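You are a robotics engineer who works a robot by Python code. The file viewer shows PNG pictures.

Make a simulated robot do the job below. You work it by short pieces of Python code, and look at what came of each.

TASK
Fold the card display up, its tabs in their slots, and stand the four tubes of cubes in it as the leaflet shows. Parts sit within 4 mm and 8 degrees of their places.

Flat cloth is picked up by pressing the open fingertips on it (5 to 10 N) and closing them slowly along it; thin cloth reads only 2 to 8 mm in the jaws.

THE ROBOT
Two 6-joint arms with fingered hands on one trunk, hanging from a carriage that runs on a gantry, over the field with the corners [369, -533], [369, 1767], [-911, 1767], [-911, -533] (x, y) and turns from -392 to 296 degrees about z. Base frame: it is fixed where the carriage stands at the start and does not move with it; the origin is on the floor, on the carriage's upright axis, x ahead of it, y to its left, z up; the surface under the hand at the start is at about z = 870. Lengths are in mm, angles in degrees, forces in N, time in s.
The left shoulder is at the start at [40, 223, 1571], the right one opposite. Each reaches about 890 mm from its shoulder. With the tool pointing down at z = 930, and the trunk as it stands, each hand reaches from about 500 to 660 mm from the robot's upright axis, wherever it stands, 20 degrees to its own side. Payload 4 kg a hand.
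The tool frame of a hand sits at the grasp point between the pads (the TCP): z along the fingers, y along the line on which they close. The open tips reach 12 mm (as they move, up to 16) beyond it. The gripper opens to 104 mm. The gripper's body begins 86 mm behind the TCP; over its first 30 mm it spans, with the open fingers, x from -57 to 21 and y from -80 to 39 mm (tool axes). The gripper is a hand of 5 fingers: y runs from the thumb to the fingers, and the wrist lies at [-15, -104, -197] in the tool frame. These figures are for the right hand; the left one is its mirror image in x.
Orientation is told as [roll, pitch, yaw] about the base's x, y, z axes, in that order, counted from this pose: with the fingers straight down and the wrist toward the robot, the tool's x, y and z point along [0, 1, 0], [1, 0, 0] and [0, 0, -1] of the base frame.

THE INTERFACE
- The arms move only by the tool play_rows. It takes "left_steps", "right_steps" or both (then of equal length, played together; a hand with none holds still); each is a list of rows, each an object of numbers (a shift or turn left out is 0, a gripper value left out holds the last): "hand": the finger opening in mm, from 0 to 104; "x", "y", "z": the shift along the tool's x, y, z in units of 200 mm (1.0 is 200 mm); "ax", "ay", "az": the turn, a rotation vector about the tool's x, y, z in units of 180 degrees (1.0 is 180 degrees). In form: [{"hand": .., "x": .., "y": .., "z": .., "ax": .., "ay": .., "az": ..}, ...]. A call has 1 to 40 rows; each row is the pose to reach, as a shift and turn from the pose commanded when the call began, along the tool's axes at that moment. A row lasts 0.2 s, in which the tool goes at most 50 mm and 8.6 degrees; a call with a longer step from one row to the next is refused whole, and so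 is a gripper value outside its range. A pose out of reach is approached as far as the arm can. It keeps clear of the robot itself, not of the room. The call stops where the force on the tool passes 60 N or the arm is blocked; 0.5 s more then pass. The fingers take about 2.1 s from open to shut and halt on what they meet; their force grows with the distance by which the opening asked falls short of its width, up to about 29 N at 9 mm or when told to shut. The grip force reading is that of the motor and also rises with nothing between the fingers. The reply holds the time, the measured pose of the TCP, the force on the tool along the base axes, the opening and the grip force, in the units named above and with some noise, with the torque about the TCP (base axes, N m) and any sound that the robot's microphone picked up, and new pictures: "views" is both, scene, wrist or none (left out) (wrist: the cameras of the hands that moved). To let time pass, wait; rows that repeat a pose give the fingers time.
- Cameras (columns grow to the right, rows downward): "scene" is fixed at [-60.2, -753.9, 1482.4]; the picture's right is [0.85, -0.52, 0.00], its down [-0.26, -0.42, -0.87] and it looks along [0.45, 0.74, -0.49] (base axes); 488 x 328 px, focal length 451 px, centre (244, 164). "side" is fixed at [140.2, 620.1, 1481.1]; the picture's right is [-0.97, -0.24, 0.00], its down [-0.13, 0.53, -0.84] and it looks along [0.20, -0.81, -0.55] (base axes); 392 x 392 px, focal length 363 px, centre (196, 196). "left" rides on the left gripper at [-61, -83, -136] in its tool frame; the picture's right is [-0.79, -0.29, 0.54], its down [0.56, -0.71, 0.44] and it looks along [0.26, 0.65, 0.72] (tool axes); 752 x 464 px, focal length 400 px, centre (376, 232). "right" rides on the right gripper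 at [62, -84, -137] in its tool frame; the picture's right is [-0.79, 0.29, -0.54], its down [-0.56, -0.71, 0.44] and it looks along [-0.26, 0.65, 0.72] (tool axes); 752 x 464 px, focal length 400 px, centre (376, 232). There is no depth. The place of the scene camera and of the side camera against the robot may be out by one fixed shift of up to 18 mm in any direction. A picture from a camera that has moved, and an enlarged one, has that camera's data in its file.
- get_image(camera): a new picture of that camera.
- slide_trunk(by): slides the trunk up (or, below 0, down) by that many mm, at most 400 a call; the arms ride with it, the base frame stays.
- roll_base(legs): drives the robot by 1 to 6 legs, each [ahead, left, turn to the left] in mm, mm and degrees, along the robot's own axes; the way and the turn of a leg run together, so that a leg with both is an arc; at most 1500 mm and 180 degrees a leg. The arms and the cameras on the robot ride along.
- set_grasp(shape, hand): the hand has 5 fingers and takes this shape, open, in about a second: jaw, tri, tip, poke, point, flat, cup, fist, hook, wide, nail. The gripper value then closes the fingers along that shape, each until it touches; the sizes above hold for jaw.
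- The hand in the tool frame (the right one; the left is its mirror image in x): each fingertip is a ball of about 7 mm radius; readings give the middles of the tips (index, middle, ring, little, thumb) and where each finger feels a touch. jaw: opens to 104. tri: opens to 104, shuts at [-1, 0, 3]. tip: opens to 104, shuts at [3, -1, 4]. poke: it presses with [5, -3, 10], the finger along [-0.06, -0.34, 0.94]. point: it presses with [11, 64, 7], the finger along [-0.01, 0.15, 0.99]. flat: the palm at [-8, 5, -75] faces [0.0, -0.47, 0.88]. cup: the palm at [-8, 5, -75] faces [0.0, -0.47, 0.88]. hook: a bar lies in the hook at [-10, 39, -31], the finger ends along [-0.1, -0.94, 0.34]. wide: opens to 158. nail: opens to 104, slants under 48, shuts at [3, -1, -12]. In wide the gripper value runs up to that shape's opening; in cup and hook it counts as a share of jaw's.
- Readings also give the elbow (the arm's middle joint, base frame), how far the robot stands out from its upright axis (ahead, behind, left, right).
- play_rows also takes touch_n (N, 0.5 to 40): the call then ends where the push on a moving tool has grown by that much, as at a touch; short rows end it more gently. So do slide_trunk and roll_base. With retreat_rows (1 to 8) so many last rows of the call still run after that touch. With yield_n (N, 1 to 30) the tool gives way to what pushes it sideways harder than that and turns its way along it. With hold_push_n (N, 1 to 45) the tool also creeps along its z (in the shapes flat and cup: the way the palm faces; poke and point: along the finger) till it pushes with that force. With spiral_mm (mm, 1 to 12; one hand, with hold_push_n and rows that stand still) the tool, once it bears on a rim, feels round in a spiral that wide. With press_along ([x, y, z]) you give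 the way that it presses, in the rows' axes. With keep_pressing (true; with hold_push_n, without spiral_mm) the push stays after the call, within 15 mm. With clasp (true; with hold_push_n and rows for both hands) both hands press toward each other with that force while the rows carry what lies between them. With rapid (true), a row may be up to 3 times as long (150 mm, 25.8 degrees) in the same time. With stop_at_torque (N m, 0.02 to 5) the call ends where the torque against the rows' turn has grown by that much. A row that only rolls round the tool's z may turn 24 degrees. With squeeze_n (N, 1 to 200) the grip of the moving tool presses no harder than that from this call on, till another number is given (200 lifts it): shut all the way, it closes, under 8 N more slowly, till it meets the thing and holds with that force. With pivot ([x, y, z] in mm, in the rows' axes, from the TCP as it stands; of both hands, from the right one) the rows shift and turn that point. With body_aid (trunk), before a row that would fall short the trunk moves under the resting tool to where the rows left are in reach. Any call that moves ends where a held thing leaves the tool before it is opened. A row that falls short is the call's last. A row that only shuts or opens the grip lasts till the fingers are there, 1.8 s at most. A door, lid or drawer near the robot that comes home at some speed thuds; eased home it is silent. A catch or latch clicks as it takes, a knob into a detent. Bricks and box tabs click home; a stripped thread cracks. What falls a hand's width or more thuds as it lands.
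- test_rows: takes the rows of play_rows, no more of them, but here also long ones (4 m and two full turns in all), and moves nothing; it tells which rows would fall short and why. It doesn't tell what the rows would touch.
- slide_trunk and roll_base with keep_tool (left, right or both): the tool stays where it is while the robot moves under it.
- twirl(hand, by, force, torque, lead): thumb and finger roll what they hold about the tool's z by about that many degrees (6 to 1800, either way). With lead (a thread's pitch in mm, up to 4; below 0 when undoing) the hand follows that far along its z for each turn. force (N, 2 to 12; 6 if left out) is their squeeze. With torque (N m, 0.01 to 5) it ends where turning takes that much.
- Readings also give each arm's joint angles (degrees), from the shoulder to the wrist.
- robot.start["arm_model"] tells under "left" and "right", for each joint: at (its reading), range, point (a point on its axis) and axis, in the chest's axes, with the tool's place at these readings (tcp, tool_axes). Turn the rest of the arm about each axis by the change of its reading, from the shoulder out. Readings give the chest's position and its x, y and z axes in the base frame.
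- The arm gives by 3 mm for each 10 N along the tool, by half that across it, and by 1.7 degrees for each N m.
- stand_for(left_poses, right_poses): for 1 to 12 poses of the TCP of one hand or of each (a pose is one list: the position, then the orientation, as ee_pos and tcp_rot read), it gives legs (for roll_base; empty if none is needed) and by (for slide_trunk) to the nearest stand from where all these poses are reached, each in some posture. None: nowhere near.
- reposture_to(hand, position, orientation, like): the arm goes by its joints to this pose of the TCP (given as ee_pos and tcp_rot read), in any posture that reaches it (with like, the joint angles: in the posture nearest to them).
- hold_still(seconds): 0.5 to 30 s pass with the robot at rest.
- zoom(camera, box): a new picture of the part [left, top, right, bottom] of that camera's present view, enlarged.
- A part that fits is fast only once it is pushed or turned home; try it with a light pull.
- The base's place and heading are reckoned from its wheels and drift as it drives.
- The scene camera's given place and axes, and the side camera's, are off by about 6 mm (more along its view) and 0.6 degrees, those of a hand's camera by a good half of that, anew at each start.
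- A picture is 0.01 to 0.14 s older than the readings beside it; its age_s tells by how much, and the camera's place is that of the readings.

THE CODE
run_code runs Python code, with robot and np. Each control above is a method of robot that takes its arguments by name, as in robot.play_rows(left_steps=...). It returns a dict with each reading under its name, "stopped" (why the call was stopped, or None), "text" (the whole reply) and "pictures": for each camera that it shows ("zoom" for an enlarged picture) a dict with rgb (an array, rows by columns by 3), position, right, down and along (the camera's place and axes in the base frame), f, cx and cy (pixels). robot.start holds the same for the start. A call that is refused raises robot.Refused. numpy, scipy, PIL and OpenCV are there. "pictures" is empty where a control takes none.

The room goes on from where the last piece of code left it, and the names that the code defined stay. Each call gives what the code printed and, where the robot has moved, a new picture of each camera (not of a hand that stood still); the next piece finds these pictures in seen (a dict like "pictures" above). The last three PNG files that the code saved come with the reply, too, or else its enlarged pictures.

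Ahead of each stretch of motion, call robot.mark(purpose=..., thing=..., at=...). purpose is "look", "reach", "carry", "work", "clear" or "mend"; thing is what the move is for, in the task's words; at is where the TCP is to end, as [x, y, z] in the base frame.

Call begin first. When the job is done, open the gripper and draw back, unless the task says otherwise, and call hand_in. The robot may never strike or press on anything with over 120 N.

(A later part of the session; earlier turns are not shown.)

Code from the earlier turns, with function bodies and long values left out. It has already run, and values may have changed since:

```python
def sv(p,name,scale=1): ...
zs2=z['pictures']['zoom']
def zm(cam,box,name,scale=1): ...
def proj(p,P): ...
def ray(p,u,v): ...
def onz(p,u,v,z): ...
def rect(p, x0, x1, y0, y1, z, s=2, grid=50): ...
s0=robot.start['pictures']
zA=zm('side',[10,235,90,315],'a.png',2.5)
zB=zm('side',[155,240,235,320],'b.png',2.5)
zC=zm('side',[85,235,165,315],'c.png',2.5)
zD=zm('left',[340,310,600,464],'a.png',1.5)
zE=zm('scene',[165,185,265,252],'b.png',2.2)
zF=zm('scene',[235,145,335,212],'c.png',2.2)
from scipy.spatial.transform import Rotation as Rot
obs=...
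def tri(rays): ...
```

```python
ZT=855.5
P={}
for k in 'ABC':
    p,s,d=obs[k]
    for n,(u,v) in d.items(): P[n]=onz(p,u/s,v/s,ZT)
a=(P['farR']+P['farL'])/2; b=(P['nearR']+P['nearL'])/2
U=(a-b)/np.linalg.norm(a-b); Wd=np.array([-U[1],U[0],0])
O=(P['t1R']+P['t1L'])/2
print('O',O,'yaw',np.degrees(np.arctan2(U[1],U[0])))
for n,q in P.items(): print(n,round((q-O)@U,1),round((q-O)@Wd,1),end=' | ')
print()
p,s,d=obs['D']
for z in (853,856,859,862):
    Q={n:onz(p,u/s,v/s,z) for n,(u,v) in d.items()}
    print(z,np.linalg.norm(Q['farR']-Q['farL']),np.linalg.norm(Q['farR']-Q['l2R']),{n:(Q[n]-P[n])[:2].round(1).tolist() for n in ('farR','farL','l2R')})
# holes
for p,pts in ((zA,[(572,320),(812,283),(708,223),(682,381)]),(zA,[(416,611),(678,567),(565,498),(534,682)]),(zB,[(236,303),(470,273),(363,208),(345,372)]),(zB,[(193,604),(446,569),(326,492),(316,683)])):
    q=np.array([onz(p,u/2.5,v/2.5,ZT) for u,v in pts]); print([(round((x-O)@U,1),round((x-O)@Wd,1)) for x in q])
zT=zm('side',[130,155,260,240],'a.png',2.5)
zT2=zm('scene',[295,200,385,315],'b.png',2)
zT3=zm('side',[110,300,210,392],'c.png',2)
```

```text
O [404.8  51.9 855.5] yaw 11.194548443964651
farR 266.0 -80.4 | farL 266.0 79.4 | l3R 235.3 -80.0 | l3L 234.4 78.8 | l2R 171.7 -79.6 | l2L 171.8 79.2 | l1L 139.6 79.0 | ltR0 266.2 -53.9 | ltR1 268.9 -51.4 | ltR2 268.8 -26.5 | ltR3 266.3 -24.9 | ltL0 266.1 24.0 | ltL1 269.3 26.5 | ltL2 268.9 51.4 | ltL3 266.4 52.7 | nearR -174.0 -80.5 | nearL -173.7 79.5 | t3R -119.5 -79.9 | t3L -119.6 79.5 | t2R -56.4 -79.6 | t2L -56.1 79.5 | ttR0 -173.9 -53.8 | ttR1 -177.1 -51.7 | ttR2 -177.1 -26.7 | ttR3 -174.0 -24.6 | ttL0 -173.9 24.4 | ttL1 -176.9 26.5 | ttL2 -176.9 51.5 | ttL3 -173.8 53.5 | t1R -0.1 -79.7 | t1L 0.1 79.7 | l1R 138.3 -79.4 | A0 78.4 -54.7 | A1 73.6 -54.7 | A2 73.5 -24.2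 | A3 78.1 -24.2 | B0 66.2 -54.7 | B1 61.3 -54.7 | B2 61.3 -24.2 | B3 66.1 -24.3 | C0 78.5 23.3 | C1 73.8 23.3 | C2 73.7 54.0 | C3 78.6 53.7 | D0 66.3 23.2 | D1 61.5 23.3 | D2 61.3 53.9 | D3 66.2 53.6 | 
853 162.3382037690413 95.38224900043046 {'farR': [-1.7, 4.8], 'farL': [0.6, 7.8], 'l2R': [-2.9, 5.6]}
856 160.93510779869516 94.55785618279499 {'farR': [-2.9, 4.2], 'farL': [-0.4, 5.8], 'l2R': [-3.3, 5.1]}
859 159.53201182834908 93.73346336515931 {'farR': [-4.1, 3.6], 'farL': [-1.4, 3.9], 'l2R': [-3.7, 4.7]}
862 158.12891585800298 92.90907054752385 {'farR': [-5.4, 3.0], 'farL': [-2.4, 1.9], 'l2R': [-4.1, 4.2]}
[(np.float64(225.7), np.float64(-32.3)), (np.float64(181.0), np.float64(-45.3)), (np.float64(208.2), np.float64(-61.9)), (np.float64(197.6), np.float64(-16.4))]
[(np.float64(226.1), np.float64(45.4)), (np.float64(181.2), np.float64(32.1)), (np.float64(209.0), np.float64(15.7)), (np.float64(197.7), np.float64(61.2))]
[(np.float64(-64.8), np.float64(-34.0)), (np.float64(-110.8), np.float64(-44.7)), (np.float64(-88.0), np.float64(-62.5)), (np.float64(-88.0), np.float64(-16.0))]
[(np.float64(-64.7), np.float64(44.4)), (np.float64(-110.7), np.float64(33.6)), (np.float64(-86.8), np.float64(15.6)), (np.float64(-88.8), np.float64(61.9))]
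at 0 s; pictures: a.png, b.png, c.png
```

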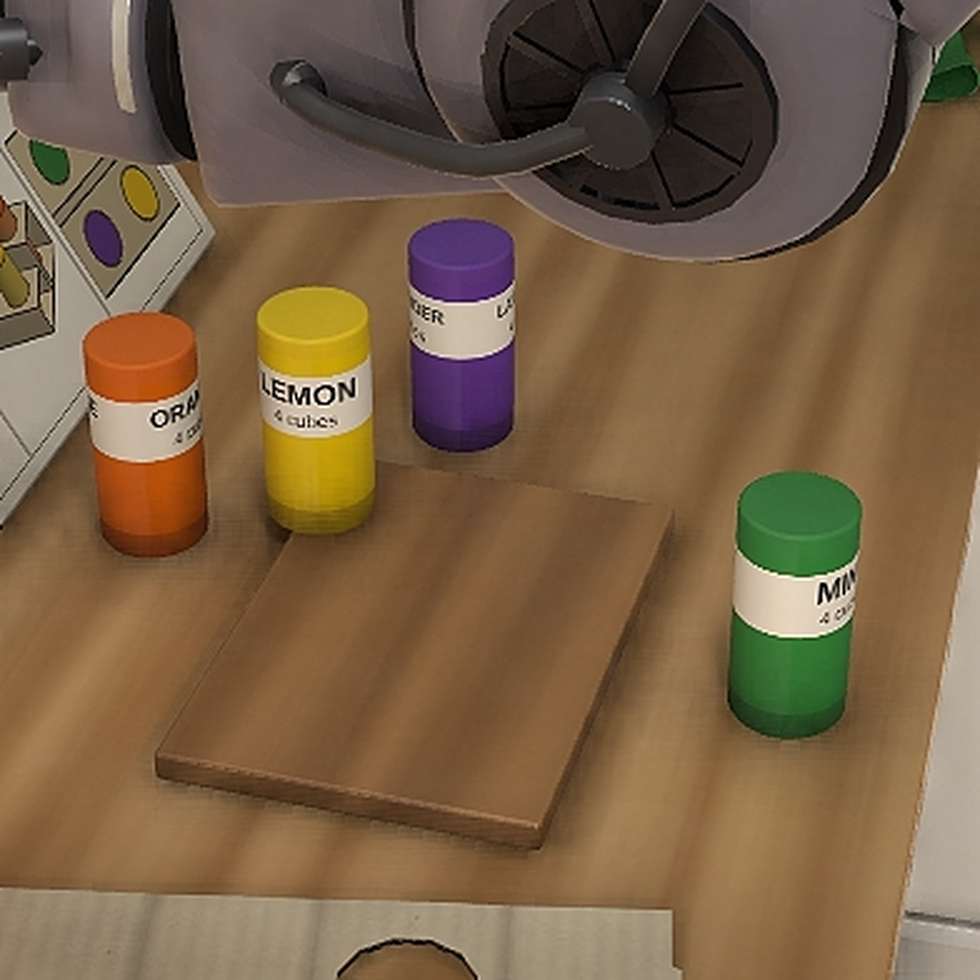

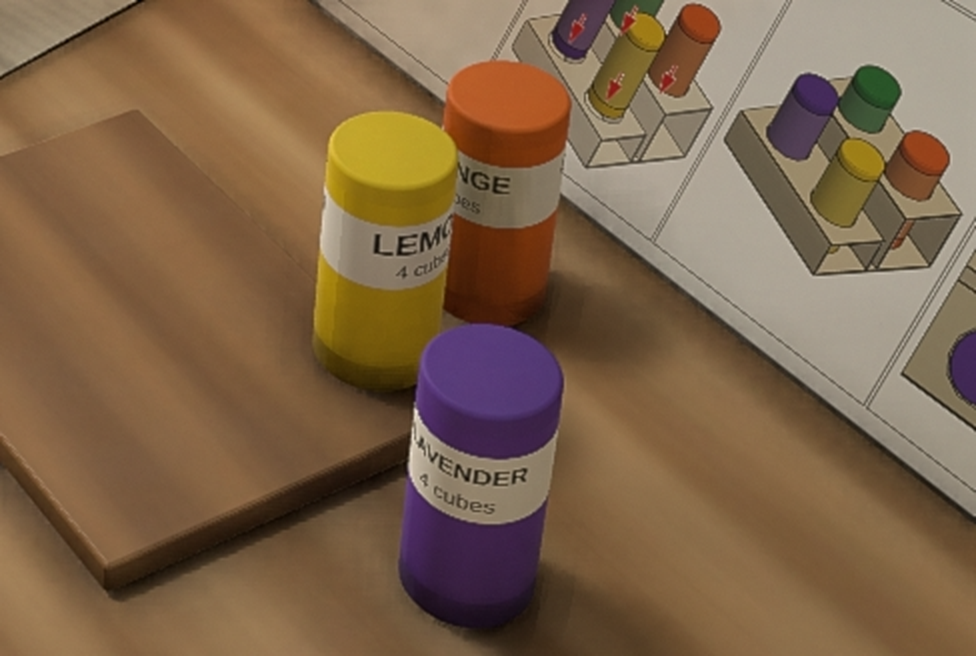

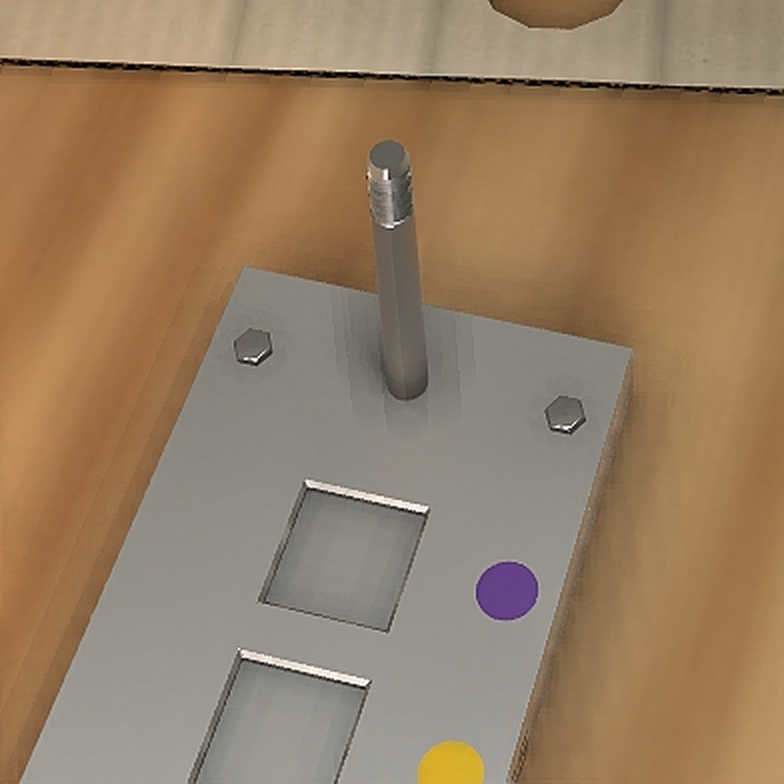

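```python
tops={'orange':((140,340),(508,97)),'yellow':((314,314),(392,151)),'purple':((462,245),(491,370))}
TUBE={}
for n,(a,b) in tops.items():
    q,e=tri([ray(zT,a[0]/2.5,a[1]/2.5),ray(zT2,b[0]/2,b[1]/2)]); TUBE[n]=q; print(n,q,e)
q,e=tri([ray(zT,799/2.5,504/2.5),ray(zs2,145,196)]); TUBE['green']=q; print('green',q,e)
print('dia',[round(w/2.5/zT['f']*((TUBE[n]-zT['position'])@zT['along']),1) for n,w in (('orange',113),('yellow',113),('purple',107),('green',123))])
print('board',[onz(zT,u/2.5,v/2.5,864) for u,v in ((157,757),(541,828),(674,510))])
print('table edge',[onz(zT,u/2.5,v/2.5,852.5) for u,v in ((893,975),(975,400))],[onz(s0['side'],u,v,852.5) for u,v in ((230,385),(248,270))])
print('post base',onz(zT3,203,192,863),'plate',onz(zT3,122,134,863),onz(zT3,316,174,863))
for z in (920,930,940,950): print(z,onz(zT3,194,78,z))
AM=robot.start['arm_model']
R0=np.array([[0,1,0],[1,0,0],[0,0,-1.]]).T
def rpy2R(r): return Rot.from_euler('xyz',r,degrees=True).as_matrix()@R0
def R2rpy(R): return Rot.from_matrix(R@R0.T).as_euler('xyz',degrees=True)
def axR(a,deg):
    a=np.asarray(a,float);a=a/np.linalg.norm(a);t=np.radians(deg);K=np.array([[0,-a[2],a[1]],[a[2],0,-a[0]],[-a[1],a[0],0]])
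    return np.eye(3)+np.sin(t)*K+(1-np.cos(t))*K@K
JI=[0,1,3,4,5,6]
def fk(h,q,full=False):
    m=AM[h];R=np.eye(3);t=np.zeros(3);pts=[];axs=[]
    for k,i in enumerate(JI):
        p=np.array(m['point'][i]);a=np.array(m['axis'][i])
        pts.append(R@p+t);axs.append(R@a)
        Ri=axR(a,q[k]-m['at'][i]); t=R@(p-Ri@p)+t; R=R@Ri
    P=R@np.array(m['tcp'])+t; Rt=R@np.array(m['tool_axes']).T
    return (P,Rt,np.array(pts),np.array(axs)) if full else (P,Rt)
def lim(h): return np.array([AM[h]['range'][i] for i in JI])
def ik(h,P,R,q0,it=60):
    q=np.array(q0,float);L=lim(h)
    for _ in range(it):
        p,r,pts,axs=fk(h,q,True)
        e=np.r_[P-p,200*Rot.from_matrix(R@r.T).as_rotvec()]
        if np.linalg.norm(e)<0.2: break
        J=np.vstack([np.cross(axs,p-pts).T,200*axs.T])
        dq=np.degrees(J.T@np.linalg.solve(J@J.T+25*np.eye(6),e))
        m=np.abs(dq).max()
        if m>15: dq*=15/m
        q=np.clip(q+dq,L[:,0]+1,L[:,1]-1)
    return q,np.linalg.norm(e)
def ikw(h,P,R,stand,q0):
    Rb=axR([0,0,1],stand[2]); c=np.array([stand[0],stand[1],stand[3]])
    return ik(h,Rb.T@(np.asarray(P,float)-c),Rb.T@R,q0)
def allik(h,P,R,stand,n=30):
    L=lim(h);out=[];rng=np.random.default_rng(0)
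    for _ in range(n):
        q,e=ikw(h,P,R,stand,rng.uniform(L[:,0],L[:,1]))
        if e<1 and not any(np.abs(q-o).max()<3 for o in out): out.append(q)
    return out
print(allik('left',[622.3,19.8,1065.1],R0,[0,0,0,1571]),allik('right',[499,-372,1118],R0,[0,0,0,1571]))
```

```text
orange [ 493.8 -232.3  943.2] [np.float64(1.7355606976045772), np.float64(1.7355606976041718)]
yellow [ 427.4 -247.   955.7] [np.float64(1.8541067958323298), np.float64(1.854106795832359)]
purple [ 392.4 -335.7  944.2] [np.float64(1.2252908545377854), np.float64(1.2252908545379928)]
green [ 229.6 -181.9  943.3] [np.float64(1.0971158306507713), np.float64(1.097115830650722)]
dia [np.float64(43.7), np.float64(43.4), np.float64(43.8), np.float64(43.3)]
board [array([440.8, -85.9, 864. ]), array([299.6, -81.4, 864. ]), array([ 292.3, -284.6,  864. ])]
table edge [array([173.9, -51. , 852.5]), array([ 183.8, -417.8,  852.5])] [array([166.9, 265.7, 852.5]), array([171.5, -22.7, 852.5])]
post base [308.4 218.1 863. ] plate [359.3 196.2 863. ] [257.  194.8 863. ]
920 [316.9 196.9 920. ]
930 [313.8 204.5 930. ]
940 [310.6 212.  940. ]
950 [307.5 219.5 950. ]
[] [array([  2.8,  20.2, 104.8,  17.7, -69.9,   5.4])]
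at 0 s; pictures: none, as the robot has not moved
```

```python
def cardR(yaw): return axR([0,0,1],yaw)
TALL=(56.2,63.3,54.5); LOW=(32.5,63.2,31.0)
def chain(th,L):
    p=np.zeros(2);pts=[p];a=0
    for t,l in zip(th,L):
        a+=t;p=p+l*np.array([-np.cos(np.radians(a)),np.sin(np.radians(a))]);pts.append(p)
    return np.array(pts),a
def pinchpose(O,yaw,th,L,w,s,lag=0):
    pts,phi=chain(th,L); e=(pts[3]-pts[2])/L[2]; q=pts[2]+e*(s+3.5)
    Rc=cardR(yaw)
    return O+Rc@np.array([q[0],w,q[1]]), Rc@axR([0,1,0],phi+lag-90)@R0
O1=np.array([297,35,856.]);yaw1=8
def path(phis):
    out=[]
    for ph in phis:
        t1=min(ph/3,10); th=(t1,(min(ph,185)-t1)/2,(min(ph,185)-t1)/2)
        out.append(pinchpose(O1,yaw1,th,TALL,40,30,ph-sum(th)))
    return out
PB=path(range(45,201,15))
def Apose(O,yaw,u,w,ayaw,p):
    Rc=cardR(yaw); R=Rc@axR([0,0,1],ayaw)@axR([0,1,0],-p)@R0
    tip=O+Rc@np.array([u,w,1.5+7]); return tip-R@np.array([11,64,0.]),R
import itertools,time
t0=time.time();res=[]
for sx,sy,sh,sz in itertools.product((-200,-100,0,100),(-100,0,100),(0,),(1300,1400,1500,1600)):
    st=[sx,sy,sh,sz]
    q=np.array([10,20,100,0,-60,0.]);qs=[];ok=[]
    for Pp,Rr in PB:
        q,e=ikw('left',Pp,Rr,st,q);qs.append(q.copy());ok.append(e<1)
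    Pa,Ra=Apose(O1,yaw1,110,-68,60,0)
    qa,ea=ikw('right',Pa,Ra,st,[10,30,100,20,-60,0])
    print(st,''.join('#' if o else '.' for o in ok),'A',ea<1,qa.round(0))
print(time.time()-t0)
```

```text
[-200, -100, 0, 1300] ........... A True [ 38. -22.  62.  14. -80. -57.]
[-200, -100, 0, 1400] .....#..... A True [ 42. -18.  36.  20. -61. -65.]
[-200, -100, 0, 1500] #...####... A False [ 47. -15.  11.  25. -41. -71.]
[-200, -100, 0, 1600] .######.... A False [ 44. -13.   5.  21. -30. -69.]
[-200, 0, 0, 1300] ........... A True [ 35. -11.  70.  23. -88. -60.]
[-200, 0, 0, 1400] ........... A True [ 37.  -9.  49.  27. -70. -69.]
[-200, 0, 0, 1500] ......##... A False [ 49.  -7.  10.  36. -46. -83.]
[-200, 0, 0, 1600] .##..##.... A False [ 45.  -7.   5.  32. -36. -83.]
[-200, 100, 0, 1300] ........... A True [ 35.   1.  72.  35. -91. -63.]
[-200, 100, 0, 1400] ........... A True [ 37.   1.  50.  36. -75. -74.]
[-200, 100, 0, 1500] ........... A False [ 49.   1.  11.  43. -53. -92.]
[-200, 100, 0, 1600] ........... A False [ 46.   1.   5.  41. -42. -94.]
[-100, -100, 0, 1300] ........... A False [ 18. -22.  90.   3. -92. -62.]
[-100, -100, 0, 1400] ........... A False [ 17. -22.  74.  10. -75. -65.]
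[-100, -100, 0, 1500] #....####.. A True [ 24. -19.  47.  18. -55. -71.]
[-100, -100, 0, 1600] ##.#####... A False [ 32. -16.  18.  23. -34. -76.]
[-100, 0, 0, 1300] ........... A True [ 18. -16.  97.  18. -98. -60.]
[-100, 0, 0, 1400] ........... A True [ 16. -13.  82.  21. -82. -66.]
[-100, 0, 0, 1500] .......##.. A True [ 20. -10.  57.  27. -64. -75.]
[-100, 0, 0, 1600] ......##... A False [ 34.  -7.  18.  37. -41. -90.]
[-100, 100, 0, 1300] ........... A True [ 17.   1. 100.  36. -99. -57.]
[-100, 100, 0, 1400] ........... A True [ 15.   1.  84.  35. -85. -67.]
[-100, 100, 0, 1500] ........... A True [ 20.   1.  59.  38. -68. -79.]
[-100, 100, 0, 1600] ........... A False [  35.    1.   17.   48.  -47. -100.]
[0, -100, 0, 1300] ........... A False [   3.  -22.  112.  -10. -101.  -74.]
[0, -100, 0, 1400] ........... A False [ -1. -22.  96.   2. -82. -72.]
[0, -100, 0, 1500] #.....##... A False [  3. -22.  74.  11. -63. -74.]
[0, -100, 0, 1600] ##.######.. A True [ 16. -18.  37.  25. -40. -82.]
[0, 0, 0, 1300] ........... A False [   2.  -22.  116.   12. -104.  -66.]
[0, 0, 0, 1400] ........... A True [ -1. -17. 102.  17. -87. -69.]
[0, 0, 0, 1500] .........#. A True [  1. -13.  82.  23. -70. -75.]
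[0, 0, 0, 1600] .......##.. A True [ 11.  -9.  50.  33. -51. -86.]
[0, 100, 0, 1300] ........... A True [   1.    2.  120.   37. -102.  -53.]
[0, 100, 0, 1400] ........... A True [ -2.   2. 105.  35. -88. -64.]
[0, 100, 0, 1500] ........... A True [  1.   1.  84.  37. -73. -75.]
[0, 100, 0, 1600] ........... A True [ 11.   1.  51.  44. -56. -92.]
[100, -100, 0, 1300] ........... A False [ -50.  -22.  136. -163.  -29.    5.]
[100, -100, 0, 1400] ........... A False [-17. -22. 113.  -6. -86. -85.]
[100, -100, 0, 1500] #......#... A False [-15. -22.  91.   8. -66. -81.]
[100, -100, 0, 1600] ...#.#####. A True [ -5. -22.  62.  19. -47. -84.]
[100, 0, 0, 1300] ........... A False [ -13.  -22.  132.    4. -108.  -77.]
[100, 0, 0, 1400] ........... A False [-17. -22. 116.  14. -89. -76.]
[100, 0, 0, 1500] ........... A True [-15. -16.  97.  21. -71. -79.]
[100, 0, 0, 1600] ........... A True [ -7. -11.  71.  30. -54. -86.]
[100, 100, 0, 1300] ........... A True [ -16.    4.  136.   38. -101.  -53.]
[100, 100, 0, 1400] ........... A True [-18.   2. 120.  36. -86. -65.]
[100, 100, 0, 1500] ........... A True [-16.   2. 100.  37. -72. -76.]
[100, 100, 0, 1600] ........... A True [ -7.   2.  73.  43. -58. -89.]
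22.96939253807068
at 0 s; pictures: none, as the robot has not moved
```

```python
def bR(a,deg):
    a=np.asarray(a,float);a=a/np.linalg.norm(a);t=np.radians(deg)[:,None,None];K=np.array([[0,-a[2],a[1]],[a[2],0,-a[0]],[-a[1],a[0],0]])
    return np.eye(3)+np.sin(t)*K+(1-np.cos(t))*(K@K)
def bfk(h,q):
    m=AM[h];n=len(q);R=np.tile(np.eye(3),(n,1,1));t=np.zeros((n,3));pts=[];axs=[]
    for k,i in enumerate(JI):
        p=np.array(m['point'][i]);a=np.array(m['axis'][i])
        pts.append(R@p+t);axs.append(R@a)
        Ri=bR(a,q[:,k]-m['at'][i]); t=np.einsum('nij,nj->ni',R,p-Ri@p)+t; R=R@Ri
    return R@np.array(m['tcp'])+t,R@np.array(m['tool_axes']).T,np.stack(pts,1),np.stack(axs,1)
def bik(h,P,R,q0,it=25,mg=2):
    q=np.array(q0,float);L=lim(h)
    for _ in range(it):
        p,r,pts,axs=bfk(h,q)
        E=R@r.transpose(0,2,1)
        rv=Rot.from_matrix(E).as_rotvec()
        e=np.concatenate([P-p,200*rv],1)
        J=np.concatenate([np.cross(axs,p[:,None]-pts),200*axs],2).transpose(0,2,1)
        dq=np.degrees((J.transpose(0,2,1)@np.linalg.solve(J@J.transpose(0,2,1)+25*np.eye(6),e[...,None]))[...,0])
        m=np.maximum(np.abs(dq).max(1,keepdims=True),20); dq*=20/m
        q=np.clip(q+dq,L[:,0]+mg,L[:,1]-mg)
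    return q,np.linalg.norm(e,axis=1)
def bikw(h,P,R,S,q0,it=25):
    Rb=bR([0,0,1],S[:,2]);c=S[:,[0,1,3]]
    if np.ndim(q0)==1: q0=np.tile(q0,(len(S),1))
    return bik(h,np.einsum('nji,nj->ni',Rb,P-c),Rb.transpose(0,2,1)@R,q0,it)
def margin(h,q):
    L=lim(h); m=np.minimum(q-L[:,0],L[:,1]-q); m[...,2]-=10
    return np.minimum(m.min(-1),np.abs(q[...,4])-5)
QN={'left':np.array([10,15,90,0,-60,0.]),'right':np.array([10,15,90,0,-60,0.])}
print(allik('left',[500,300,1100],R0,[0,0,0,1571],20))
def pathok(h,poses,S,q0):
    q=q0;ok=np.ones(len(S),bool);mg=np.full(len(S),999.);qs=[]
    for i,(Pp,Rr) in enumerate(poses):
        q,e=bikw(h,Pp,Rr,S,q,25 if i==0 else 10); ok&=e<1.5; mg=np.minimum(mg,margin(h,q)); qs.append(q)
    return ok,mg,np.stack(qs,1)
S=np.array(list(itertools.product(range(-250,301,50),range(-400,201,50),(-30,-15,0,15,30,45),(1400,1470,1540,1610))),float)
print(len(S));t0=time.time()
ok,mg,qs=pathok('left',PB,S,QN['left'])
print(ok.sum(),time.time()-t0)
for ay in (60,90):
    oa,ma,qa=pathok('right',[Apose(O1,yaw1,110,-68,ay,0)],S,QN['right'])
    sc=np.where(ok&oa,np.minimum(mg,ma),-99)
    for i in np.argsort(-sc)[:6]: print(ay,S[i],round(sc[i],1),qs[i,0].round(0),qs[i,-1].round(0),qa[i,0].round(0))
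```

```text
[array([  3.5,   5.7, 104.3,   5. , -70.7,   1.5])]
3744
1 8.740530729293823
60 [-250. -400.  -30. 1400.] -99.0 [-64.  46.  81. -95. -64. 170.] [-64. 114.  12.  -1. 113. 135.] [ 23. -21.  52. -45. -99. -44.]
60 [-250. -400.  -30. 1470.] -99.0 [ -51.   37.   64. -111.  -59.  170.] [-64. 112.  11.   9. 112. 130.] [ 29. -21.  24. -27. -53. -42.]
60 [-250. -400.  -30. 1540.] -99.0 [ -36.   31.   42. -127.  -61.  170.] [  29.   32.   13.   20. -106.  -31.] [ 55. -21.   4. -53. -15.  -9.]
60 [-250. -400.  -30. 1610.] -99.0 [ -12.   27.    4. -145.  -72.  170.] [  16.   39.   24. -146.  105.  149.] [  58.  -21.    4. -146.    2.  116.]
60 [-250. -400.  -15. 1400.] -99.0 [ -50.   49.   83. -105.  -48.  168.] [ -64.  136.    4.  162. -113.  -24.] [ 51. -21.   4. -14. -42. -35.]
60 [-250. -400.  -15. 1470.] -99.0 [ -38.   40.   68. -124.  -45.  170.] [  39.   24.   24.    8. -113.  -26.] [ 46. -21.   4. -16. -38. -39.]
90 [-250. -400.  -30. 1400.] -99.0 [-64.  46.  81. -95. -64. 170.] [-64. 114.  12.  -1. 113. 135.] [ 41. -21.  24. -10. -77. -62.]
90 [-250. -400.  -30. 1470.] -99.0 [ -51.   37.   64. -111.  -59.  170.] [-64. 112.  11.   9. 112. 130.] [ 34. -21.  24. -16. -76. -67.]
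90 [-250. -400.  -30. 1540.] -99.0 [ -36.   31.   42. -127.  -61.  170.] [  29.   32.   13.   20. -106.  -31.] [ 39. -21.   4. -19. -59. -70.]
90 [-250. -400.  -30. 1610.] -99.0 [ -12.   27.    4. -145.  -72.  170.] [  16.   39.   24. -146.  105.  149.] [ 27. -21.  24. -19. -54. -81.]
90 [-250. -400.  -15. 1400.] -99.0 [ -50.   49.   83. -105.  -48.  168.] [ -64.  136.    4.  162. -113.  -24.] [ 57. -21.   4.  -1. -59. -63.]
90 [-250. -400.  -15. 1470.] -99.0 [ -38.   40.   68. -124.  -45.  170.] [  39.   24.   24.    8. -113.  -26.] [ 52. -21.   4.  -4. -52. -65.]
at 0 s; pictures: none, as the robot has not moved
```

```python
S=np.array(list(itertools.product(range(-250,351,50),range(-400,101,50),(-15,0,15,30),(1400,1470,1540,1610))),float)
def scan(h,poses,S,i0,q0):
    n=len(poses);Q=np.zeros((len(S),n,6));E=np.zeros((len(S),n))
    Q[:,i0],E[:,i0]=bikw(h,*poses[i0],S,q0,30)
    for i in range(i0+1,n): Q[:,i],E[:,i]=bikw(h,*poses[i],S,Q[:,i-1],12)
    for i in range(i0-1,-1,-1): Q[:,i],E[:,i]=bikw(h,*poses[i],S,Q[:,i+1],12)
    return Q,E
Q,E=scan('left',PB,S,4,QN['left'])
ok=E<1.5
print(ok.sum(0))
for i in np.argsort(-ok.sum(1))[:14]: print(S[i],''.join('#' if o else '.' for o in ok[i]),Q[i,0].round(0),Q[i,3].round(0),Q[i,7].round(0),Q[i,-1].round(0))
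```

```text
[509 703 713 700 763 871 846 676 481 261  77]
[ 150. -300.   15. 1540.] ##########. [-45.  11.  61.  -0.  67.   8.] [-57.  19. 114.   8. -20.   6.] [ -10.    7.   93.    4. -106.   -7.] [  33.    2.    4.   -7. -103.   -7.]
[ 200. -300.   15. 1540.] ##########. [-46.  12.  53.   0.  75.   8.] [-63.  21. 111.   1. -10.  14.] [ -18.   10.   99.    8. -104.   -5.] [  20.    4.   24.   -7. -111.   -9.]
[ -50. -100.  -15. 1540.] ##########. [ -42.   -4.   66. -156.  -60.  168.] [-45. -20. 110. -35. -29.  30.] [  -4.    3.   90.   12. -107.   24.] [  28.    5.   24.   21. -113.   12.]
[ 150. -350.   15. 1540.] ##########. [-42.  16.  56.   2.  68.  11.] [-56.  29. 110.   8. -15.  16.] [  -7.   14.   89.   11. -104.   -7.] [  24.    6.   24.   -7. -113.  -13.]
[ 200. -400.   15. 1540.] ###.######. [-37.  20.  38.   3.  81.  16.] [-62.  39.  98. -11.   2.  43.] [ -13.   24.   90.   22. -100.   -7.] [  19.   11.   28.   -7. -110.  -18.]
[ 100. -400.   15. 1540.] #########.. [-36.  20.  55.   3.  63.  15.] [-48.  36. 107.  20. -20.  12.] [   5.   16.   74.   12. -102.  -12.] [  38.    8.    4.   -8. -103.  -16.]
[-150. -300.  -15. 1470.] #########.. [ -48.   26.   81. -127.  -50.  168.] [-51.  40. 117. -12. -40.  68.] [   7.   33.   78.   39. -108.   17.] [  44.   20.    4.   10. -104.  -13.]
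[-100. -250.  -15. 1470.] ########.#. [ -52.   18.   84. -134.  -52.  167.] [-52.  23. 123. -17. -42.  55.] [  -4.   30.   94.   40. -111.   27.] [  38.   18.   12.   16. -108.   -4.]
[ 200. -350.   15. 1540.] ###.######. [-42.  16.  48.   2.  77.  12.] [-63.  31. 104. -10.  -4.  35.] [ -16.   18.   95.   15. -102.   -5.] [  30.    7.    5.   -7. -101.  -12.]
[ 200. -250.   15. 1540.] ##.######.# [-48.   7.  56.  -3.  75.   5.] [-64.  11. 115.   9. -14.  -4.] [ -20.    2.  101.   -1. -104.   -7.] [  27.   -0.    6.   -7. -101.   -3.]
[-100. -150.  -15. 1540.] #########.. [ -40.    3.   69. -150.  -55.  168.] [-40.  -6. 110. -26. -37.  34.] [   3.   11.   81.   19. -106.   22.] [  35.    9.   13.   18. -106.    6.]
[ -50. -150.  -15. 1540.] .#########. [ -44.    2.   67. -152.  -60.  170.] [-47.  -9. 111. -30. -30.  36.] [  -6.   10.   91.   19. -106.   24.] [  27.    9.   24.   20. -113.    7.]
[  50. -250.   30. 1540.] #########.. [ -34.   18.   78.  160.  -44. -152.] [-30.  -8. 114.  13. -51. -33.] [ 15. -16.  61. -21. -99. -14.] [  31.  -13.   24.  -17. -113.   -0.]
[  50. -100.  -15. 1610.] .#########. [ -20.   -5.    4. -158.  -98.  170.] [-52.  -9.  88. -95. -14. 105.] [-16.  -1.  87.   8. -93.  22.] [  18.    3.   24.   20. -106.   11.]
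at 0 s; pictures: none, as the robot has not moved
```

```python
S=np.array(list(itertools.product(range(-150,251,40),range(-300,21,40),(-10,0,8,16,24),(1470,1510,1550,1590))),float)
t0=time.time()
Q,E=scan('left',PB,S,4,QN['left'])
ok=E<1.5
best=np.full(len(S),-99.);bq=np.zeros((len(S),6));bay=np.zeros(len(S))
for ay in (50,70,90):
    qa,ea=bikw('right',*Apose(O1,yaw1,110,-68,ay,0),S,np.array([10,0,70,20,-60,-60.]),30)
    m=np.where(ea<1.5,margin('right',qa),-99);b=m>best;best[b]=m[b];bq[b]=qa[b];bay[b]=ay
sc=ok[:,:9].sum(1)*10+ok[:,9:].sum(1)*3+np.clip(best,-99,6)
for i in np.argsort(-sc)[:16]:
    print(S[i],''.join('#' if o else '.' for o in ok[i]),bay[i],bq[i].round(0))
    print('     ',Q[i,[0,1,2,3,6,8]].round(0).astype(int).tolist())
print(time.time()-t0)
```

```text
[ 130. -140.    8. 1590.] ##########. 90.0 [  2. -20.  57.  19. -61. -99.]
      [[-37, -8, 39, -4, 80, -6], [-51, -10, 72, -6, 46, -4], [-56, -12, 90, -12, 18, 0], [-55, -16, 106, 2, -14, -18], [-26, -15, 100, -14, -82, -3], [-2, -9, 67, -8, -103, 4]]
[ -30. -180.    8. 1550.] #########.. 70.0 [ 21. -20.  41.  20. -48. -77.]
      [[-37, -8, 71, -5, 48, -3], [-43, -10, 90, -10, 19, 0], [-42, -12, 106, 4, -12, -16], [-35, -14, 111, -7, -38, -8], [-1, -9, 88, -9, -95, 0], [28, -6, 34, -2, -100, 5]]
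[  90. -100.    0. 1590.] ####.#####. 90.0 [  13.  -19.   43.   21.  -61. -104.]
      [[-36, -14, 39, 1, 79, -11], [-50, -17, 72, -1, 45, -12], [-55, -21, 92, 0, 16, -15], [-54, -21, 97, -42, -6, 28], [-25, -17, 99, -15, -82, 5], [-1, -9, 66, -2, -103, 11]]
[  10. -220.   24. 1510.] .########.. 90.0 [ 12. -14.  65.  23. -67. -79.]
      [[-39, 15, 88, 162, -37, -159], [-44, 4, 114, 80, -14, -82], [-40, -9, 118, 25, -32, -40], [-32, -15, 119, 4, -53, -30], [3, -18, 88, -20, -99, -16], [31, -14, 34, -15, -104, -3]]
[ -70. -260.   24. 1510.] ########... 90.0 [ 39. -11.  23.  32. -52. -86.]
      [[-29, 14, 87, 157, -28, -149], [-31, 0, 108, 55, -18, -60], [-26, -7, 111, 18, -37, -32], [-17, -12, 109, 3, -58, -24], [18, -14, 69, -15, -96, -11], [51, -12, 4, -9, -92, 1]]
[ -30. -220.   24. 1590.] ########... 70.0 [ 19. -12.  38.  29. -38. -72.]
      [[-23, 9, 61, 162, -48, -161], [-30, 6, 91, 118, -16, -119], [-29, -8, 98, 29, -23, -46], [-22, -13, 98, 4, -41, -27], [12, -15, 62, -17, -83, -8], [33, -13, 24, -13, -94, 1]]
[ -30. -220.   24. 1550.] ########... 90.0 [ 26. -10.  38.  32. -55. -87.]
      [[-30, 10, 76, 161, -39, -158], [-35, 2, 103, 85, -14, -90], [-32, -10, 107, 24, -28, -42], [-24, -15, 107, 2, -48, -28], [10, -17, 72, -18, -90, -11], [45, -13, 4, -11, -88, 3]]
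[ -30. -220.   24. 1510.] ########... 90.0 [ 20. -12.  56.  27. -65. -80.]
      [[-35, 12, 89, 161, -32, -155], [-39, -2, 112, 65, -17, -72], [-34, -12, 115, 20, -35, -39], [-25, -18, 115, 1, -55, -29], [9, -19, 80, -20, -97, -13], [38, -15, 24, -13, -101, 0]]
[ -30. -260.   24. 1470.] .########.. 90.0 [ 21. -16.  60.  21. -69. -75.]
      [[-37, 20, 97, 162, -26, -153], [-40, 3, 118, 50, -18, -53], [-33, -5, 122, 19, -40, -30], [-23, -11, 121, 4, -64, -24], [12, -15, 85, -17, -105, -15], [43, -12, 21, -12, -103, -4]]
[  90. -220.   24. 1590.] .########.. 90.0 [  8. -16.  53.  24. -52. -87.]
      [[-32, 14, 56, 162, -61, -164], [-41, 16, 84, 160, -28, -153], [-44, 2, 105, 52, -16, -59], [-39, -5, 108, 15, -34, -30], [-8, -13, 86, -15, -86, -15], [23, -11, 31, -15, -93, -4]]
[ -70. -220.   24. 1550.] ########... 70.0 [ 20. -11.  46.  26. -46. -67.]
      [[-26, 8, 76, 157, -36, -155], [-30, -3, 101, 72, -16, -80], [-26, -13, 103, 19, -30, -39], [-18, -17, 102, -1, -49, -26], [17, -17, 62, -18, -88, -8], [38, -14, 24, -12, -98, 2]]
[ -70. -220.   16. 1470.] .########.. 90.0 [ 32. -16.  42.  24. -66. -83.]
      [[-42, 11, 116, 120, -3, -112], [-41, -6, 118, 40, -14, -48], [-35, -13, 121, 9, -36, -25], [-24, -16, 121, -3, -60, -19], [11, -13, 87, -14, -106, -7], [42, -10, 25, -7, -106, 1]]
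[-110. -300.   24. 1470.] ########... 70.0 [ 30. -17.  44.  16. -50. -56.]
      [[-26, 18, 96, 146, -18, -133], [-25, 2, 110, 40, -23, -42], [-18, -4, 112, 16, -45, -25], [-8, -8, 109, 4, -66, -20], [28, -11, 63, -11, -99, -11], [47, -10, 24, -10, -105, -4]]
[  50. -220.   24. 1550.] .########.. 90.0 [  9. -16.  61.  23. -60. -83.]
      [[-37, 15, 74, 162, -48, -162], [-43, 16, 99, 147, -16, -139], [-43, -3, 112, 35, -23, -46], [-36, -10, 114, 9, -44, -29], [-3, -16, 88, -18, -93, -15], [26, -13, 35, -16, -99, -4]]
[ -70. -300.   24. 1470.] ########... 90.0 [ 37. -16.  34.  25. -58. -77.]
      [[-30, 22, 95, 162, -22, -145], [-31, 6, 113, 45, -20, -43], [-25, 0, 117, 19, -43, -24], [-14, -5, 115, 7, -65, -19], [21, -10, 74, -11, -103, -14], [53, -9, 5, -9, -96, -3]]
[ -70. -260.   24. 1470.] ########... 90.0 [ 29. -13.  48.  25. -66. -77.]
      [[-33, 17, 98, 156, -21, -144], [-34, -2, 116, 44, -22, -50], [-27, -9, 118, 15, -43, -30], [-17, -14, 116, 1, -65, -24], [18, -15, 76, -16, -103, -13], [44, -12, 24, -11, -106, -2]]
4.94715690612793
at 0 s; pictures: none, as the robot has not moved
```

```python
O1=np.array([298,66,856.]);yaw1=11.2
def pp(th,lag=0,w=35,s=32): return pinchpose(O1,yaw1,th,TALL,w,s,lag)
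PB=[(O1+cardR(yaw1)@np.array([-185,35,10]),pp((10,10,10))[1]),(O1+cardR(yaw1)@np.array([-152,35,0]),pp((10,10,10))[1])]+[pp((min(ph/3,10),(ph-min(ph/3,10))/2,(ph-min(ph/3,10))/2)) for ph in range(30,181,10)]
Sc=np.array(list(itertools.product(range(-380,-99,20),range(-200,-99,20),(-6,-3,0,3,6),(1510,1540,1571,1600))),float)
S=Sc.copy();S[:,:2]=O1[:2]+Sc[:,:2]@cardR(yaw1)[:2,:2].T;S[:,2]+=yaw1
Q,E=scan('left',PB,S,9,QN['left']);ok=E<1.5
qa,ea=bikw('right',*Apose(O1,yaw1,110,-60,90,8),S,np.array([10,0,70,20,-60,-60.]),30)
jump=np.abs(np.diff(Q[:,:,3],axis=1)).max(1)
sc=ok.sum(1)*10+np.clip(np.where(ea<1.5,margin('right',qa),-99),-99,6)-jump*0.3
for i in np.argsort(-sc)[:10]:
    print(Sc[i],S[i],''.join('#' if o else '.' for o in ok[i]),round(jump[i]),qa[i].round(0))
    print('     ',Q[i,[0,1,2,5,6,7,8,14,17]].round(0).astype(int).tolist())
```

```text
[-300. -140.   -6. 1540.] [  30.9 -129.6    5.2 1540. ] ..################ 5 [  35.  -18.   14.   39.  -54. -110.]
      [[-16, -9, 4, 2, 109, -9], [-13, -8, 4, 3, 106, -9], [-29, -10, 38, 0, 89, -9], [-52, -16, 93, -5, 27, -7], [-53, -18, 102, -8, 8, -5], [-52, -20, 111, -6, -11, -10], [-48, -21, 115, -11, -30, -7], [-2, -8, 86, -6, -107, 7], [32, -4, 16, 5, -101, 9]]
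[-280. -180.   -3. 1540.] [  58.3 -165.     8.2 1540. ] ..################ 8 [  22.  -21.   36.   31.  -59. -101.]
      [[-17, -5, 4, 1, 110, -5], [-14, -5, 4, 1, 107, -5], [-30, -6, 36, 0, 91, -5], [-53, -9, 93, -4, 28, -3], [-55, -10, 102, -8, 9, 0], [-53, -12, 112, 0, -12, -10], [-50, -13, 117, -5, -30, -6], [-4, -6, 88, -4, -107, 3], [27, -3, 27, 2, -106, 5]]
[-320. -160.   -6. 1510.] [  15.2 -153.1    5.2 1510. ] ###############..# 9 [  31.  -21.   28.   32.  -61. -101.]
      [[-25, -8, 26, 2, 97, -7], [-20, -7, 21, 3, 96, -7], [-37, -9, 57, 0, 78, -7], [-54, -14, 101, -5, 20, -5], [-54, -15, 109, -13, 3, 2], [-52, -17, 118, -5, -19, -8], [-47, -18, 122, -9, -37, -6], [0, -5, 90, -3, -113, 6], [28, -2, 32, 5, -113, 8]]
[-220. -140.   -6. 1571.] [ 109.4 -114.1    5.2 1571. ] ...############### 4 [  13.  -19.   44.   30.  -63. -107.]
      [[-21, -8, 4, 1, 113, -10], [-19, -8, 4, 2, 111, -10], [-19, -9, 4, 2, 113, -9], [-54, -14, 79, -3, 42, -8], [-57, -16, 92, -4, 23, -7], [-58, -18, 102, -7, 4, -7], [-56, -20, 109, -9, -15, -6], [-14, -10, 91, -8, -100, 6], [13, -5, 41, 3, -107, 9]]
[-200. -140.   -6. 1571.] [ 129.  -110.2    5.2 1571. ] ...############### 4 [   8.  -20.   51.   29.  -64. -107.]
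      [[-22, -8, 4, 1, 113, -10], [-20, -8, 4, 1, 113, -10], [-21, -9, 4, 1, 113, -9], [-55, -14, 77, -3, 45, -8], [-59, -16, 90, -5, 26, -7], [-60, -18, 100, -8, 7, -5], [-59, -20, 108, -7, -12, -8], [-17, -11, 93, -9, -99, 5], [9, -6, 48, 2, -109, 9]]
[-280. -160.   -6. 1540.] [  54.4 -145.3    5.2 1540. ] ..##############.# 4 [  24.  -20.   33.   31.  -60. -104.]
      [[-18, -7, 4, 3, 111, -7], [-15, -7, 4, 3, 108, -7], [-30, -8, 35, 1, 92, -7], [-54, -13, 92, -2, 29, -7], [-56, -14, 103, -4, 10, -7], [-55, -16, 111, -7, -9, -4], [-51, -17, 116, -9, -28, -4], [-6, -6, 91, -4, -107, 6], [22, -3, 35, 4, -110, 8]]
[-240. -140.   -6. 1571.] [  89.8 -117.9    5.2 1571. ] ...############### 11 [  18.  -18.   36.   33.  -60. -108.]
      [[-20, -8, 4, 2, 112, -10], [-17, -8, 4, 2, 110, -10], [-18, -9, 4, 2, 111, -9], [-53, -14, 81, -2, 39, -8], [-56, -16, 93, -4, 20, -8], [-56, -18, 104, 0, 0, -14], [-54, -19, 109, -11, -17, -4], [-11, -9, 89, -7, -101, 6], [19, -5, 33, 3, -104, 9]]
[-240. -180.   -3. 1571.] [  97.5 -157.2    8.2 1571. ] ...############### 7 [  19.  -20.   34.   32.  -55. -106.]
      [[-19, -5, 4, 1, 111, -6], [-17, -5, 4, 1, 109, -6], [-17, -5, 4, 1, 110, -5], [-52, -8, 82, -2, 37, -4], [-55, -9, 94, -3, 18, -4], [-55, -11, 105, 2, -3, -10], [-52, -12, 110, -5, -20, -4], [-9, -6, 88, -5, -101, 3], [23, -3, 26, 2, -101, 5]]
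[-220. -180.   -3. 1571.] [ 117.2 -153.3    8.2 1571. ] ...############### 6 [  13.  -21.   43.   29.  -58. -105.]
      [[-21, -5, 4, 0, 113, -6], [-18, -5, 4, 1, 111, -6], [-19, -5, 4, 1, 112, -5], [-53, -8, 81, -2, 40, -4], [-57, -9, 93, -4, 21, -4], [-57, -11, 102, -9, 3, 1], [-55, -12, 110, -4, -18, -5], [-13, -6, 90, -5, -101, 3], [16, -3, 37, 1, -105, 5]]
[-200. -160.   -3. 1571.] [ 132.9 -129.8    8.2 1571. ] ...############### 13 [   7.  -20.   52.   29.  -63. -105.]
      [[-22, -6, 4, 0, 113, -8], [-20, -6, 4, 0, 112, -8], [-20, -7, 4, 0, 113, -7], [-55, -11, 78, -4, 43, -5], [-58, -12, 91, -7, 24, -3], [-59, -14, 100, -15, 7, 3], [-57, -16, 110, -2, -15, -12], [-15, -10, 92, -9, -100, 3], [11, -5, 44, 0, -108, 7]]
at 0 s; pictures: none, as the robot has not moved
```

```python
from scipy.spatial.transform import Slerp
LAST=dict(robot.start);CMD={}
def meas(h,r=None):
    r=r or LAST; return np.array(r[h+'_ee_pos'],float),rpy2R(r[h+'_tcp_rot'])
def sync(hs=('left','right')):
    for h in hs: CMD[h]=meas(h)
sync()
def upd(r):
    LAST.update({k:v for k,v in r.items() if k!='pictures'}); return r
def brief(r,hs=('left','right')):
    print('t',r.get('time_s'),'stopped:',r['stopped'])
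    for h in hs:
        if h+'_ee_pos' in r: print(' ',h,r[h+'_ee_pos'],r[h+'_tcp_rot'],'F',r[h+'_ft_force'],'M',r.get(h+'_moment'),'w',r[h+'_gripper_width'],'gf',r[h+'_finger_force'],'q',r.get(h+'_joint angles'))
    for l in r['text'].split('\n'):
        if not any(l.startswith(s) for s in ('time_s','left_ee','right_ee','left_tcp','right_tcp','left_ft_force:','right_ft_force:','left_moment','right_moment','left_grip','right_grip','left_finger_f','right_finger_f','left_shape','right_shape','left_fingertips','right_fingertips','left_joint','right_joint','left_elbow','right_elbow','stands out','chest axes','trunk travel')): print('  |',l)
def ang(Ra,Rb): return np.degrees(np.linalg.norm(Rot.from_matrix(Ra.T@Rb).as_rotvec()))
def dense(start,way,blend=0):
    # way: list of (P,R,grip); returns dense samples, corners rounded by blend (mm)
    pts=[start]+list(way);Ps=[];Rs=[];Gs=[];Ss=[];s=0
    for a,b in zip(pts[:-1],pts[1:]):
        L=max(np.linalg.norm(b[0]-a[0]),ang(a[1],b[1])*5,1e-3);n=max(int(L),2)
        t=np.arange(n)/n
        Ps.append(a[0]+t[:,None]*(b[0]-a[0]));Gs.append(a[2]+t*(b[2]-a[2]));Ss.append(s+t*L);s+=L
        Rs.append(Slerp([0,1],Rot.from_matrix([a[1],b[1]]))(t).as_matrix())
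    Ps=np.vstack(Ps+[pts[-1][0][None]]);Rs=np.vstack(Rs+[pts[-1][1][None]]);Gs=np.r_[np.concatenate(Gs),pts[-1][2]];Ss=np.r_[np.concatenate(Ss),s]
    if blend:
        P2=Ps.copy();n=len(Ps)
        for i in range(n):
            k=min(int(blend),i,n-1-i);P2[i]=Ps[i-k:i+k+1].mean(0)
        Ps=P2
    return Ss,Ps,Rs,Gs
GR={'left':104,'right':104}
def plan(h,way,v=28,n=None,blend=0,ease=True):
    way=[(np.array(w[0],float),w[1],w[2]) for w in way]
    Ss,Ps,Rs,Gs=dense((*CMD[h],GR[h]),way,blend)
    if n is None: n=max(int(np.ceil(Ss[-1]/v+(2 if ease else 0))),1)
    if ease and n>3:
        w=np.minimum(np.minimum(np.arange(n)+.6,n-np.arange(n)-.5)/2.6,1);t=np.cumsum(w)/w.sum()
    else: t=np.arange(1,n+1)/n
    out=[]
    for x in t*Ss[-1]:
        i=min(np.searchsorted(Ss,x,side='right')-1,len(Ss)-2);f=np.clip((x-Ss[i])/(Ss[i+1]-Ss[i]),0,1)
        out.append((Ps[i]+f*(Ps[i+1]-Ps[i]),Rs[i] if f<.5 else Rs[i+1],Gs[i]+f*(Gs[i+1]-Gs[i])))
    return out
def rows(h,poses):
    P0,Rc=CMD[h];out=[]
    for P_,R_,g in poses:
        d=Rc.T@(np.asarray(P_,float)-P0)/200;a=Rot.from_matrix(Rc.T@R_).as_rotvec()/np.pi
        r=dict(x=float(d[0]),y=float(d[1]),z=float(d[2]),ax=float(a[0]),ay=float(a[1]),az=float(a[2]))
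        if g is not None: r['hand']=float(np.clip(g,0,104))
        out.append(r)
    return out
def play(left=None,right=None,test=False,quiet=False,**kw):
    d={h:p for h,p in (('left',left),('right',right)) if p}
    n=max(len(p) for p in d.values())
    d={h:list(p)+[p[-1]]*(n-len(p)) for h,p in d.items()}
    a={h+'_steps':rows(h,p) for h,p in d.items()}
    if test:
        r=robot.test_rows(**a);print(r['text']);return r
    r=upd(robot.play_rows(**a,**kw))
    for h,p in d.items():
        if p[-1][2] is not None: GR[h]=p[-1][2]
        m=meas(h);dv=np.linalg.norm(m[0]-p[-1][0])
        if r['stopped'] or kw.get('hold_push_n') or kw.get('yield_n') or dv>6: CMD[h]=m
        else: CMD[h]=(np.array(p[-1][0],float),p[-1][1])
        if not quiet: print(h,'off target',(m[0]-p[-1][0]).round(1),round(ang(m[1],p[-1][1]),1))
    if not quiet: brief(r,tuple(d))
    return r
def curq(h): return np.array(LAST[h+'_joint angles'])[JI]
def curstand(): 
    c=LAST['chest position'];return np.array([c[0],c[1],LAST['robot x, y, heading'][2],c[2]])
ST=np.array([64,-143,6.2,1520.])
O0=np.array([402,56,856.])
def toW(O,yaw,u,w,z): return O+cardR(yaw)@np.array([u,w,z],float)
Rd=cardR(yaw1)@R0
for nm,Pp in (('drag0',toW(O0,yaw1,-65,0,12)),('drag1',toW(O1,yaw1,-65,0,12)),('pre',toW(O0,yaw1,-65,0,150))):
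    print(nm,Pp,ikw('left',Pp,Rd,ST,QN['left']), cardR(-ST[2])@(Pp-[ST[0],ST[1],0]))
for nm,Pp in (('drag0',toW(O0,yaw1,-15,30,12)),('drag1',toW(O1,yaw1,-15,30,12)),('pre',toW(O0,yaw1,-15,30,150))):
    print(nm,Pp,ikw('left',Pp,Rd,ST,QN['left']), cardR(-ST[2])@(Pp-[ST[0],ST[1],0]))
qt,e=ikw('left',[345,190,1060],cardR(5)@R0,curstand(),QN['left']);print(qt,e)
for t in np.linspace(0,1,9):
    p,r=fk('left',curq('left')*(1-t)+qt*t);print(p+[0,0,1571],r[:,2])
```

```text
drag0 [338.2  43.4 868. ] (array([-27.2, -19.8,  91.8, -25.1, -27.7,   8.4]), np.float64(0.038422216667234325)) [292.8 155.7 868. ]
drag1 [234.2  53.4 868. ] (array([-41.8, -18.4,  98.9, -19.3, -19.7,   4.1]), np.float64(0.01432658454766179)) [190.5 176.8 868. ]
pre [ 338.2   43.4 1006. ] (array([-32. , -22. , 123.5, -19.4, -50.6, -18.6]), np.float64(91.98424369453)) [ 292.8  155.7 1006. ]
drag0 [381.5  82.5 868. ] (array([-20.1, -13.7,  89.4, -19.5, -32.6,   9. ]), np.float64(0.0002367698779361132)) [340.  189.9 868. ]
drag1 [277.5  92.5 868. ] (array([-35.2, -12. ,  98.4, -15.2, -26.2,   6.2]), np.float64(0.1570307444431739)) [237.6 211.1 868. ]
pre [ 381.5   82.5 1006. ] (array([-23.8, -22. , 119.1, -17.1, -56.4,  -7.5]), np.float64(11.619473535410007)) [ 340.   189.9 1006. ]
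[-22.8 -22.  119.  -17.1 -57.3  -7.6] 11.465135757912298
[ 622.7   19.4 1065.1] [ 0.  0. -1.]
[ 649.9   70.  1074.2] [ 0.3  0.1 -0.9]
[ 659.1   99.5 1106.5] [ 0.6  0.2 -0.8]
[ 647.9  102.7 1139.3] [ 0.8  0.1 -0.6]
[ 617.7   89.1 1151.9] [ 0.8 -0.  -0.6]
[ 571.4   79.  1136.4] [ 0.8 -0.2 -0.6]
[ 510.3   91.4 1101.9] [ 0.6 -0.2 -0.8]
[ 434.5  133.9 1069. ] [ 0.3 -0.1 -0.9]
[ 345.1  199.5 1059.4] [ 0.  0. -1.]
at 0 s; pictures: none, as the robot has not moved
```

```python
robot.mark(purpose='reach',thing='card display',at=[381,82,868])
qt,e=ikw('left',[370,218,1045],cardR(5)@R0,curstand(),QN['left']);print(qt,e)
like=[qt[0],qt[1],0,qt[2],qt[3],qt[4],qt[5]]
r=upd(robot.reposture_to(hand='left',position=[370,218,1045],orientation=[0,0,5],like=[float(x) for x in like]));brief(r);sync()
def leg(dx,dy,dth):
    # world shift -> arc leg in robot axes
    h=LAST['robot x, y, heading'][2];v=cardR(-(h+dth/2))@np.array([dx,dy,0.]);t=np.radians(dth)
    k=1 if abs(t)<1e-6 else (t/2)/np.sin(t/2)
    return [float(v[0]*k),float(v[1]*k),float(dth)]
if not r['stopped']:
    x,y,hd=LAST['robot x, y, heading']
    r=upd(robot.roll_base(legs=[leg(ST[0]-x,ST[1]-y,ST[2]-hd)],keep_tool='right'));brief(r);sync()
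```

```text
[-18.6 -14.6 114.3 -13.  -58.   -1.4] 0.07312622650530905
Traceback (most recent call last):
  File "code16", line 5, in <module>
    r=upd(robot.reposture_to(hand='left',position=[370,218,1045],orientation=[0,0,5],like=[float(x) for x in like]));brief(r);sync()
          ~~~~~~~~~~~~~~~~~~^^^^^^^^^^^^^^^^^^^^^^^^^^^^^^^^^^^^^^^^^^^^^^^^^^^^^^^^^^^^^^^^^^^^^^^^^^^^^^^^^^^^^^^
Refused: it found no way there; nothing moved
at 0 s; pictures: scene, side
```

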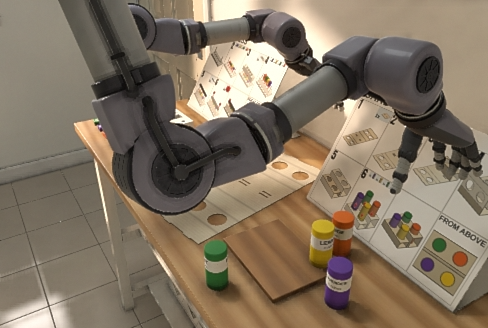

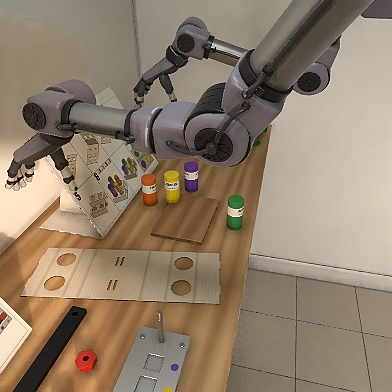

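```python
for Pp,yw in (([370,218,1045],5),([420,230,1045],5),([470,230,1060],5),([370,280,1045],5)):
    print(Pp);play(left=[(np.array(Pp,float),cardR(yw)@R0,104)],test=True)
```

```text
[370, 218, 1045]
left hand would fall short: row 1 (row 1: the arm would meet the robot's body; short by 320.0 mm and 5.0 degrees; the last pose is in reach with the trunk moved by -200.0 mm; with body_aid the robot looks for a place from which the rows are in reach)
left fingertips at the last pose, as now bent (base frame): [[429.0, 211.0, 1041.0], [428.0, 232.0, 1040.0], [426.0, 253.0, 1044.0], [420.0, 276.0, 1062.0], [311.0, 212.0, 1042.0]]
[420, 230, 1045]
left hand would fall short: row 1 (row 1: the arm would meet the robot's body; short by 289.0 mm and 5.0 degrees; another posture of the arm reaches the last pose; with body_aid the robot looks for a place from which the rows are in reach)
left fingertips at the last pose, as now bent (base frame): [[478.0, 223.0, 1041.0], [478.0, 244.0, 1040.0], [476.0, 265.0, 1044.0], [470.0, 289.0, 1062.0], [361.0, 224.0, 1042.0]]
[470, 230, 1060]
left hand would fall short: row 1 (row 1: the arm would meet the robot's body; short by 251.0 mm and 4.0 degrees; another posture of the arm reaches the last pose; with body_aid the robot looks for a place from which the rows are in reach)
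left fingertips at the last pose, as now bent (base frame): [[528.0, 223.0, 1056.0], [528.0, 244.0, 1055.0], [526.0, 265.0, 1059.0], [520.0, 289.0, 1077.0], [411.0, 224.0, 1057.0]]
[370, 280, 1045]
left hand would fall short: row 1 (row 1: the arm would meet the robot's body; short by 360.0 mm and 5.0 degrees; another posture of the arm reaches the last pose; with body_aid the robot looks for a place from which the rows are in reach)
left fingertips at the last pose, as now bent (base frame): [[428.0, 273.0, 1041.0], [427.0, 294.0, 1040.0], [426.0, 315.0, 1044.0], [419.0, 338.0, 1062.0], [311.0, 274.0, 1042.0]]
at 0 s; pictures: scene, side
```

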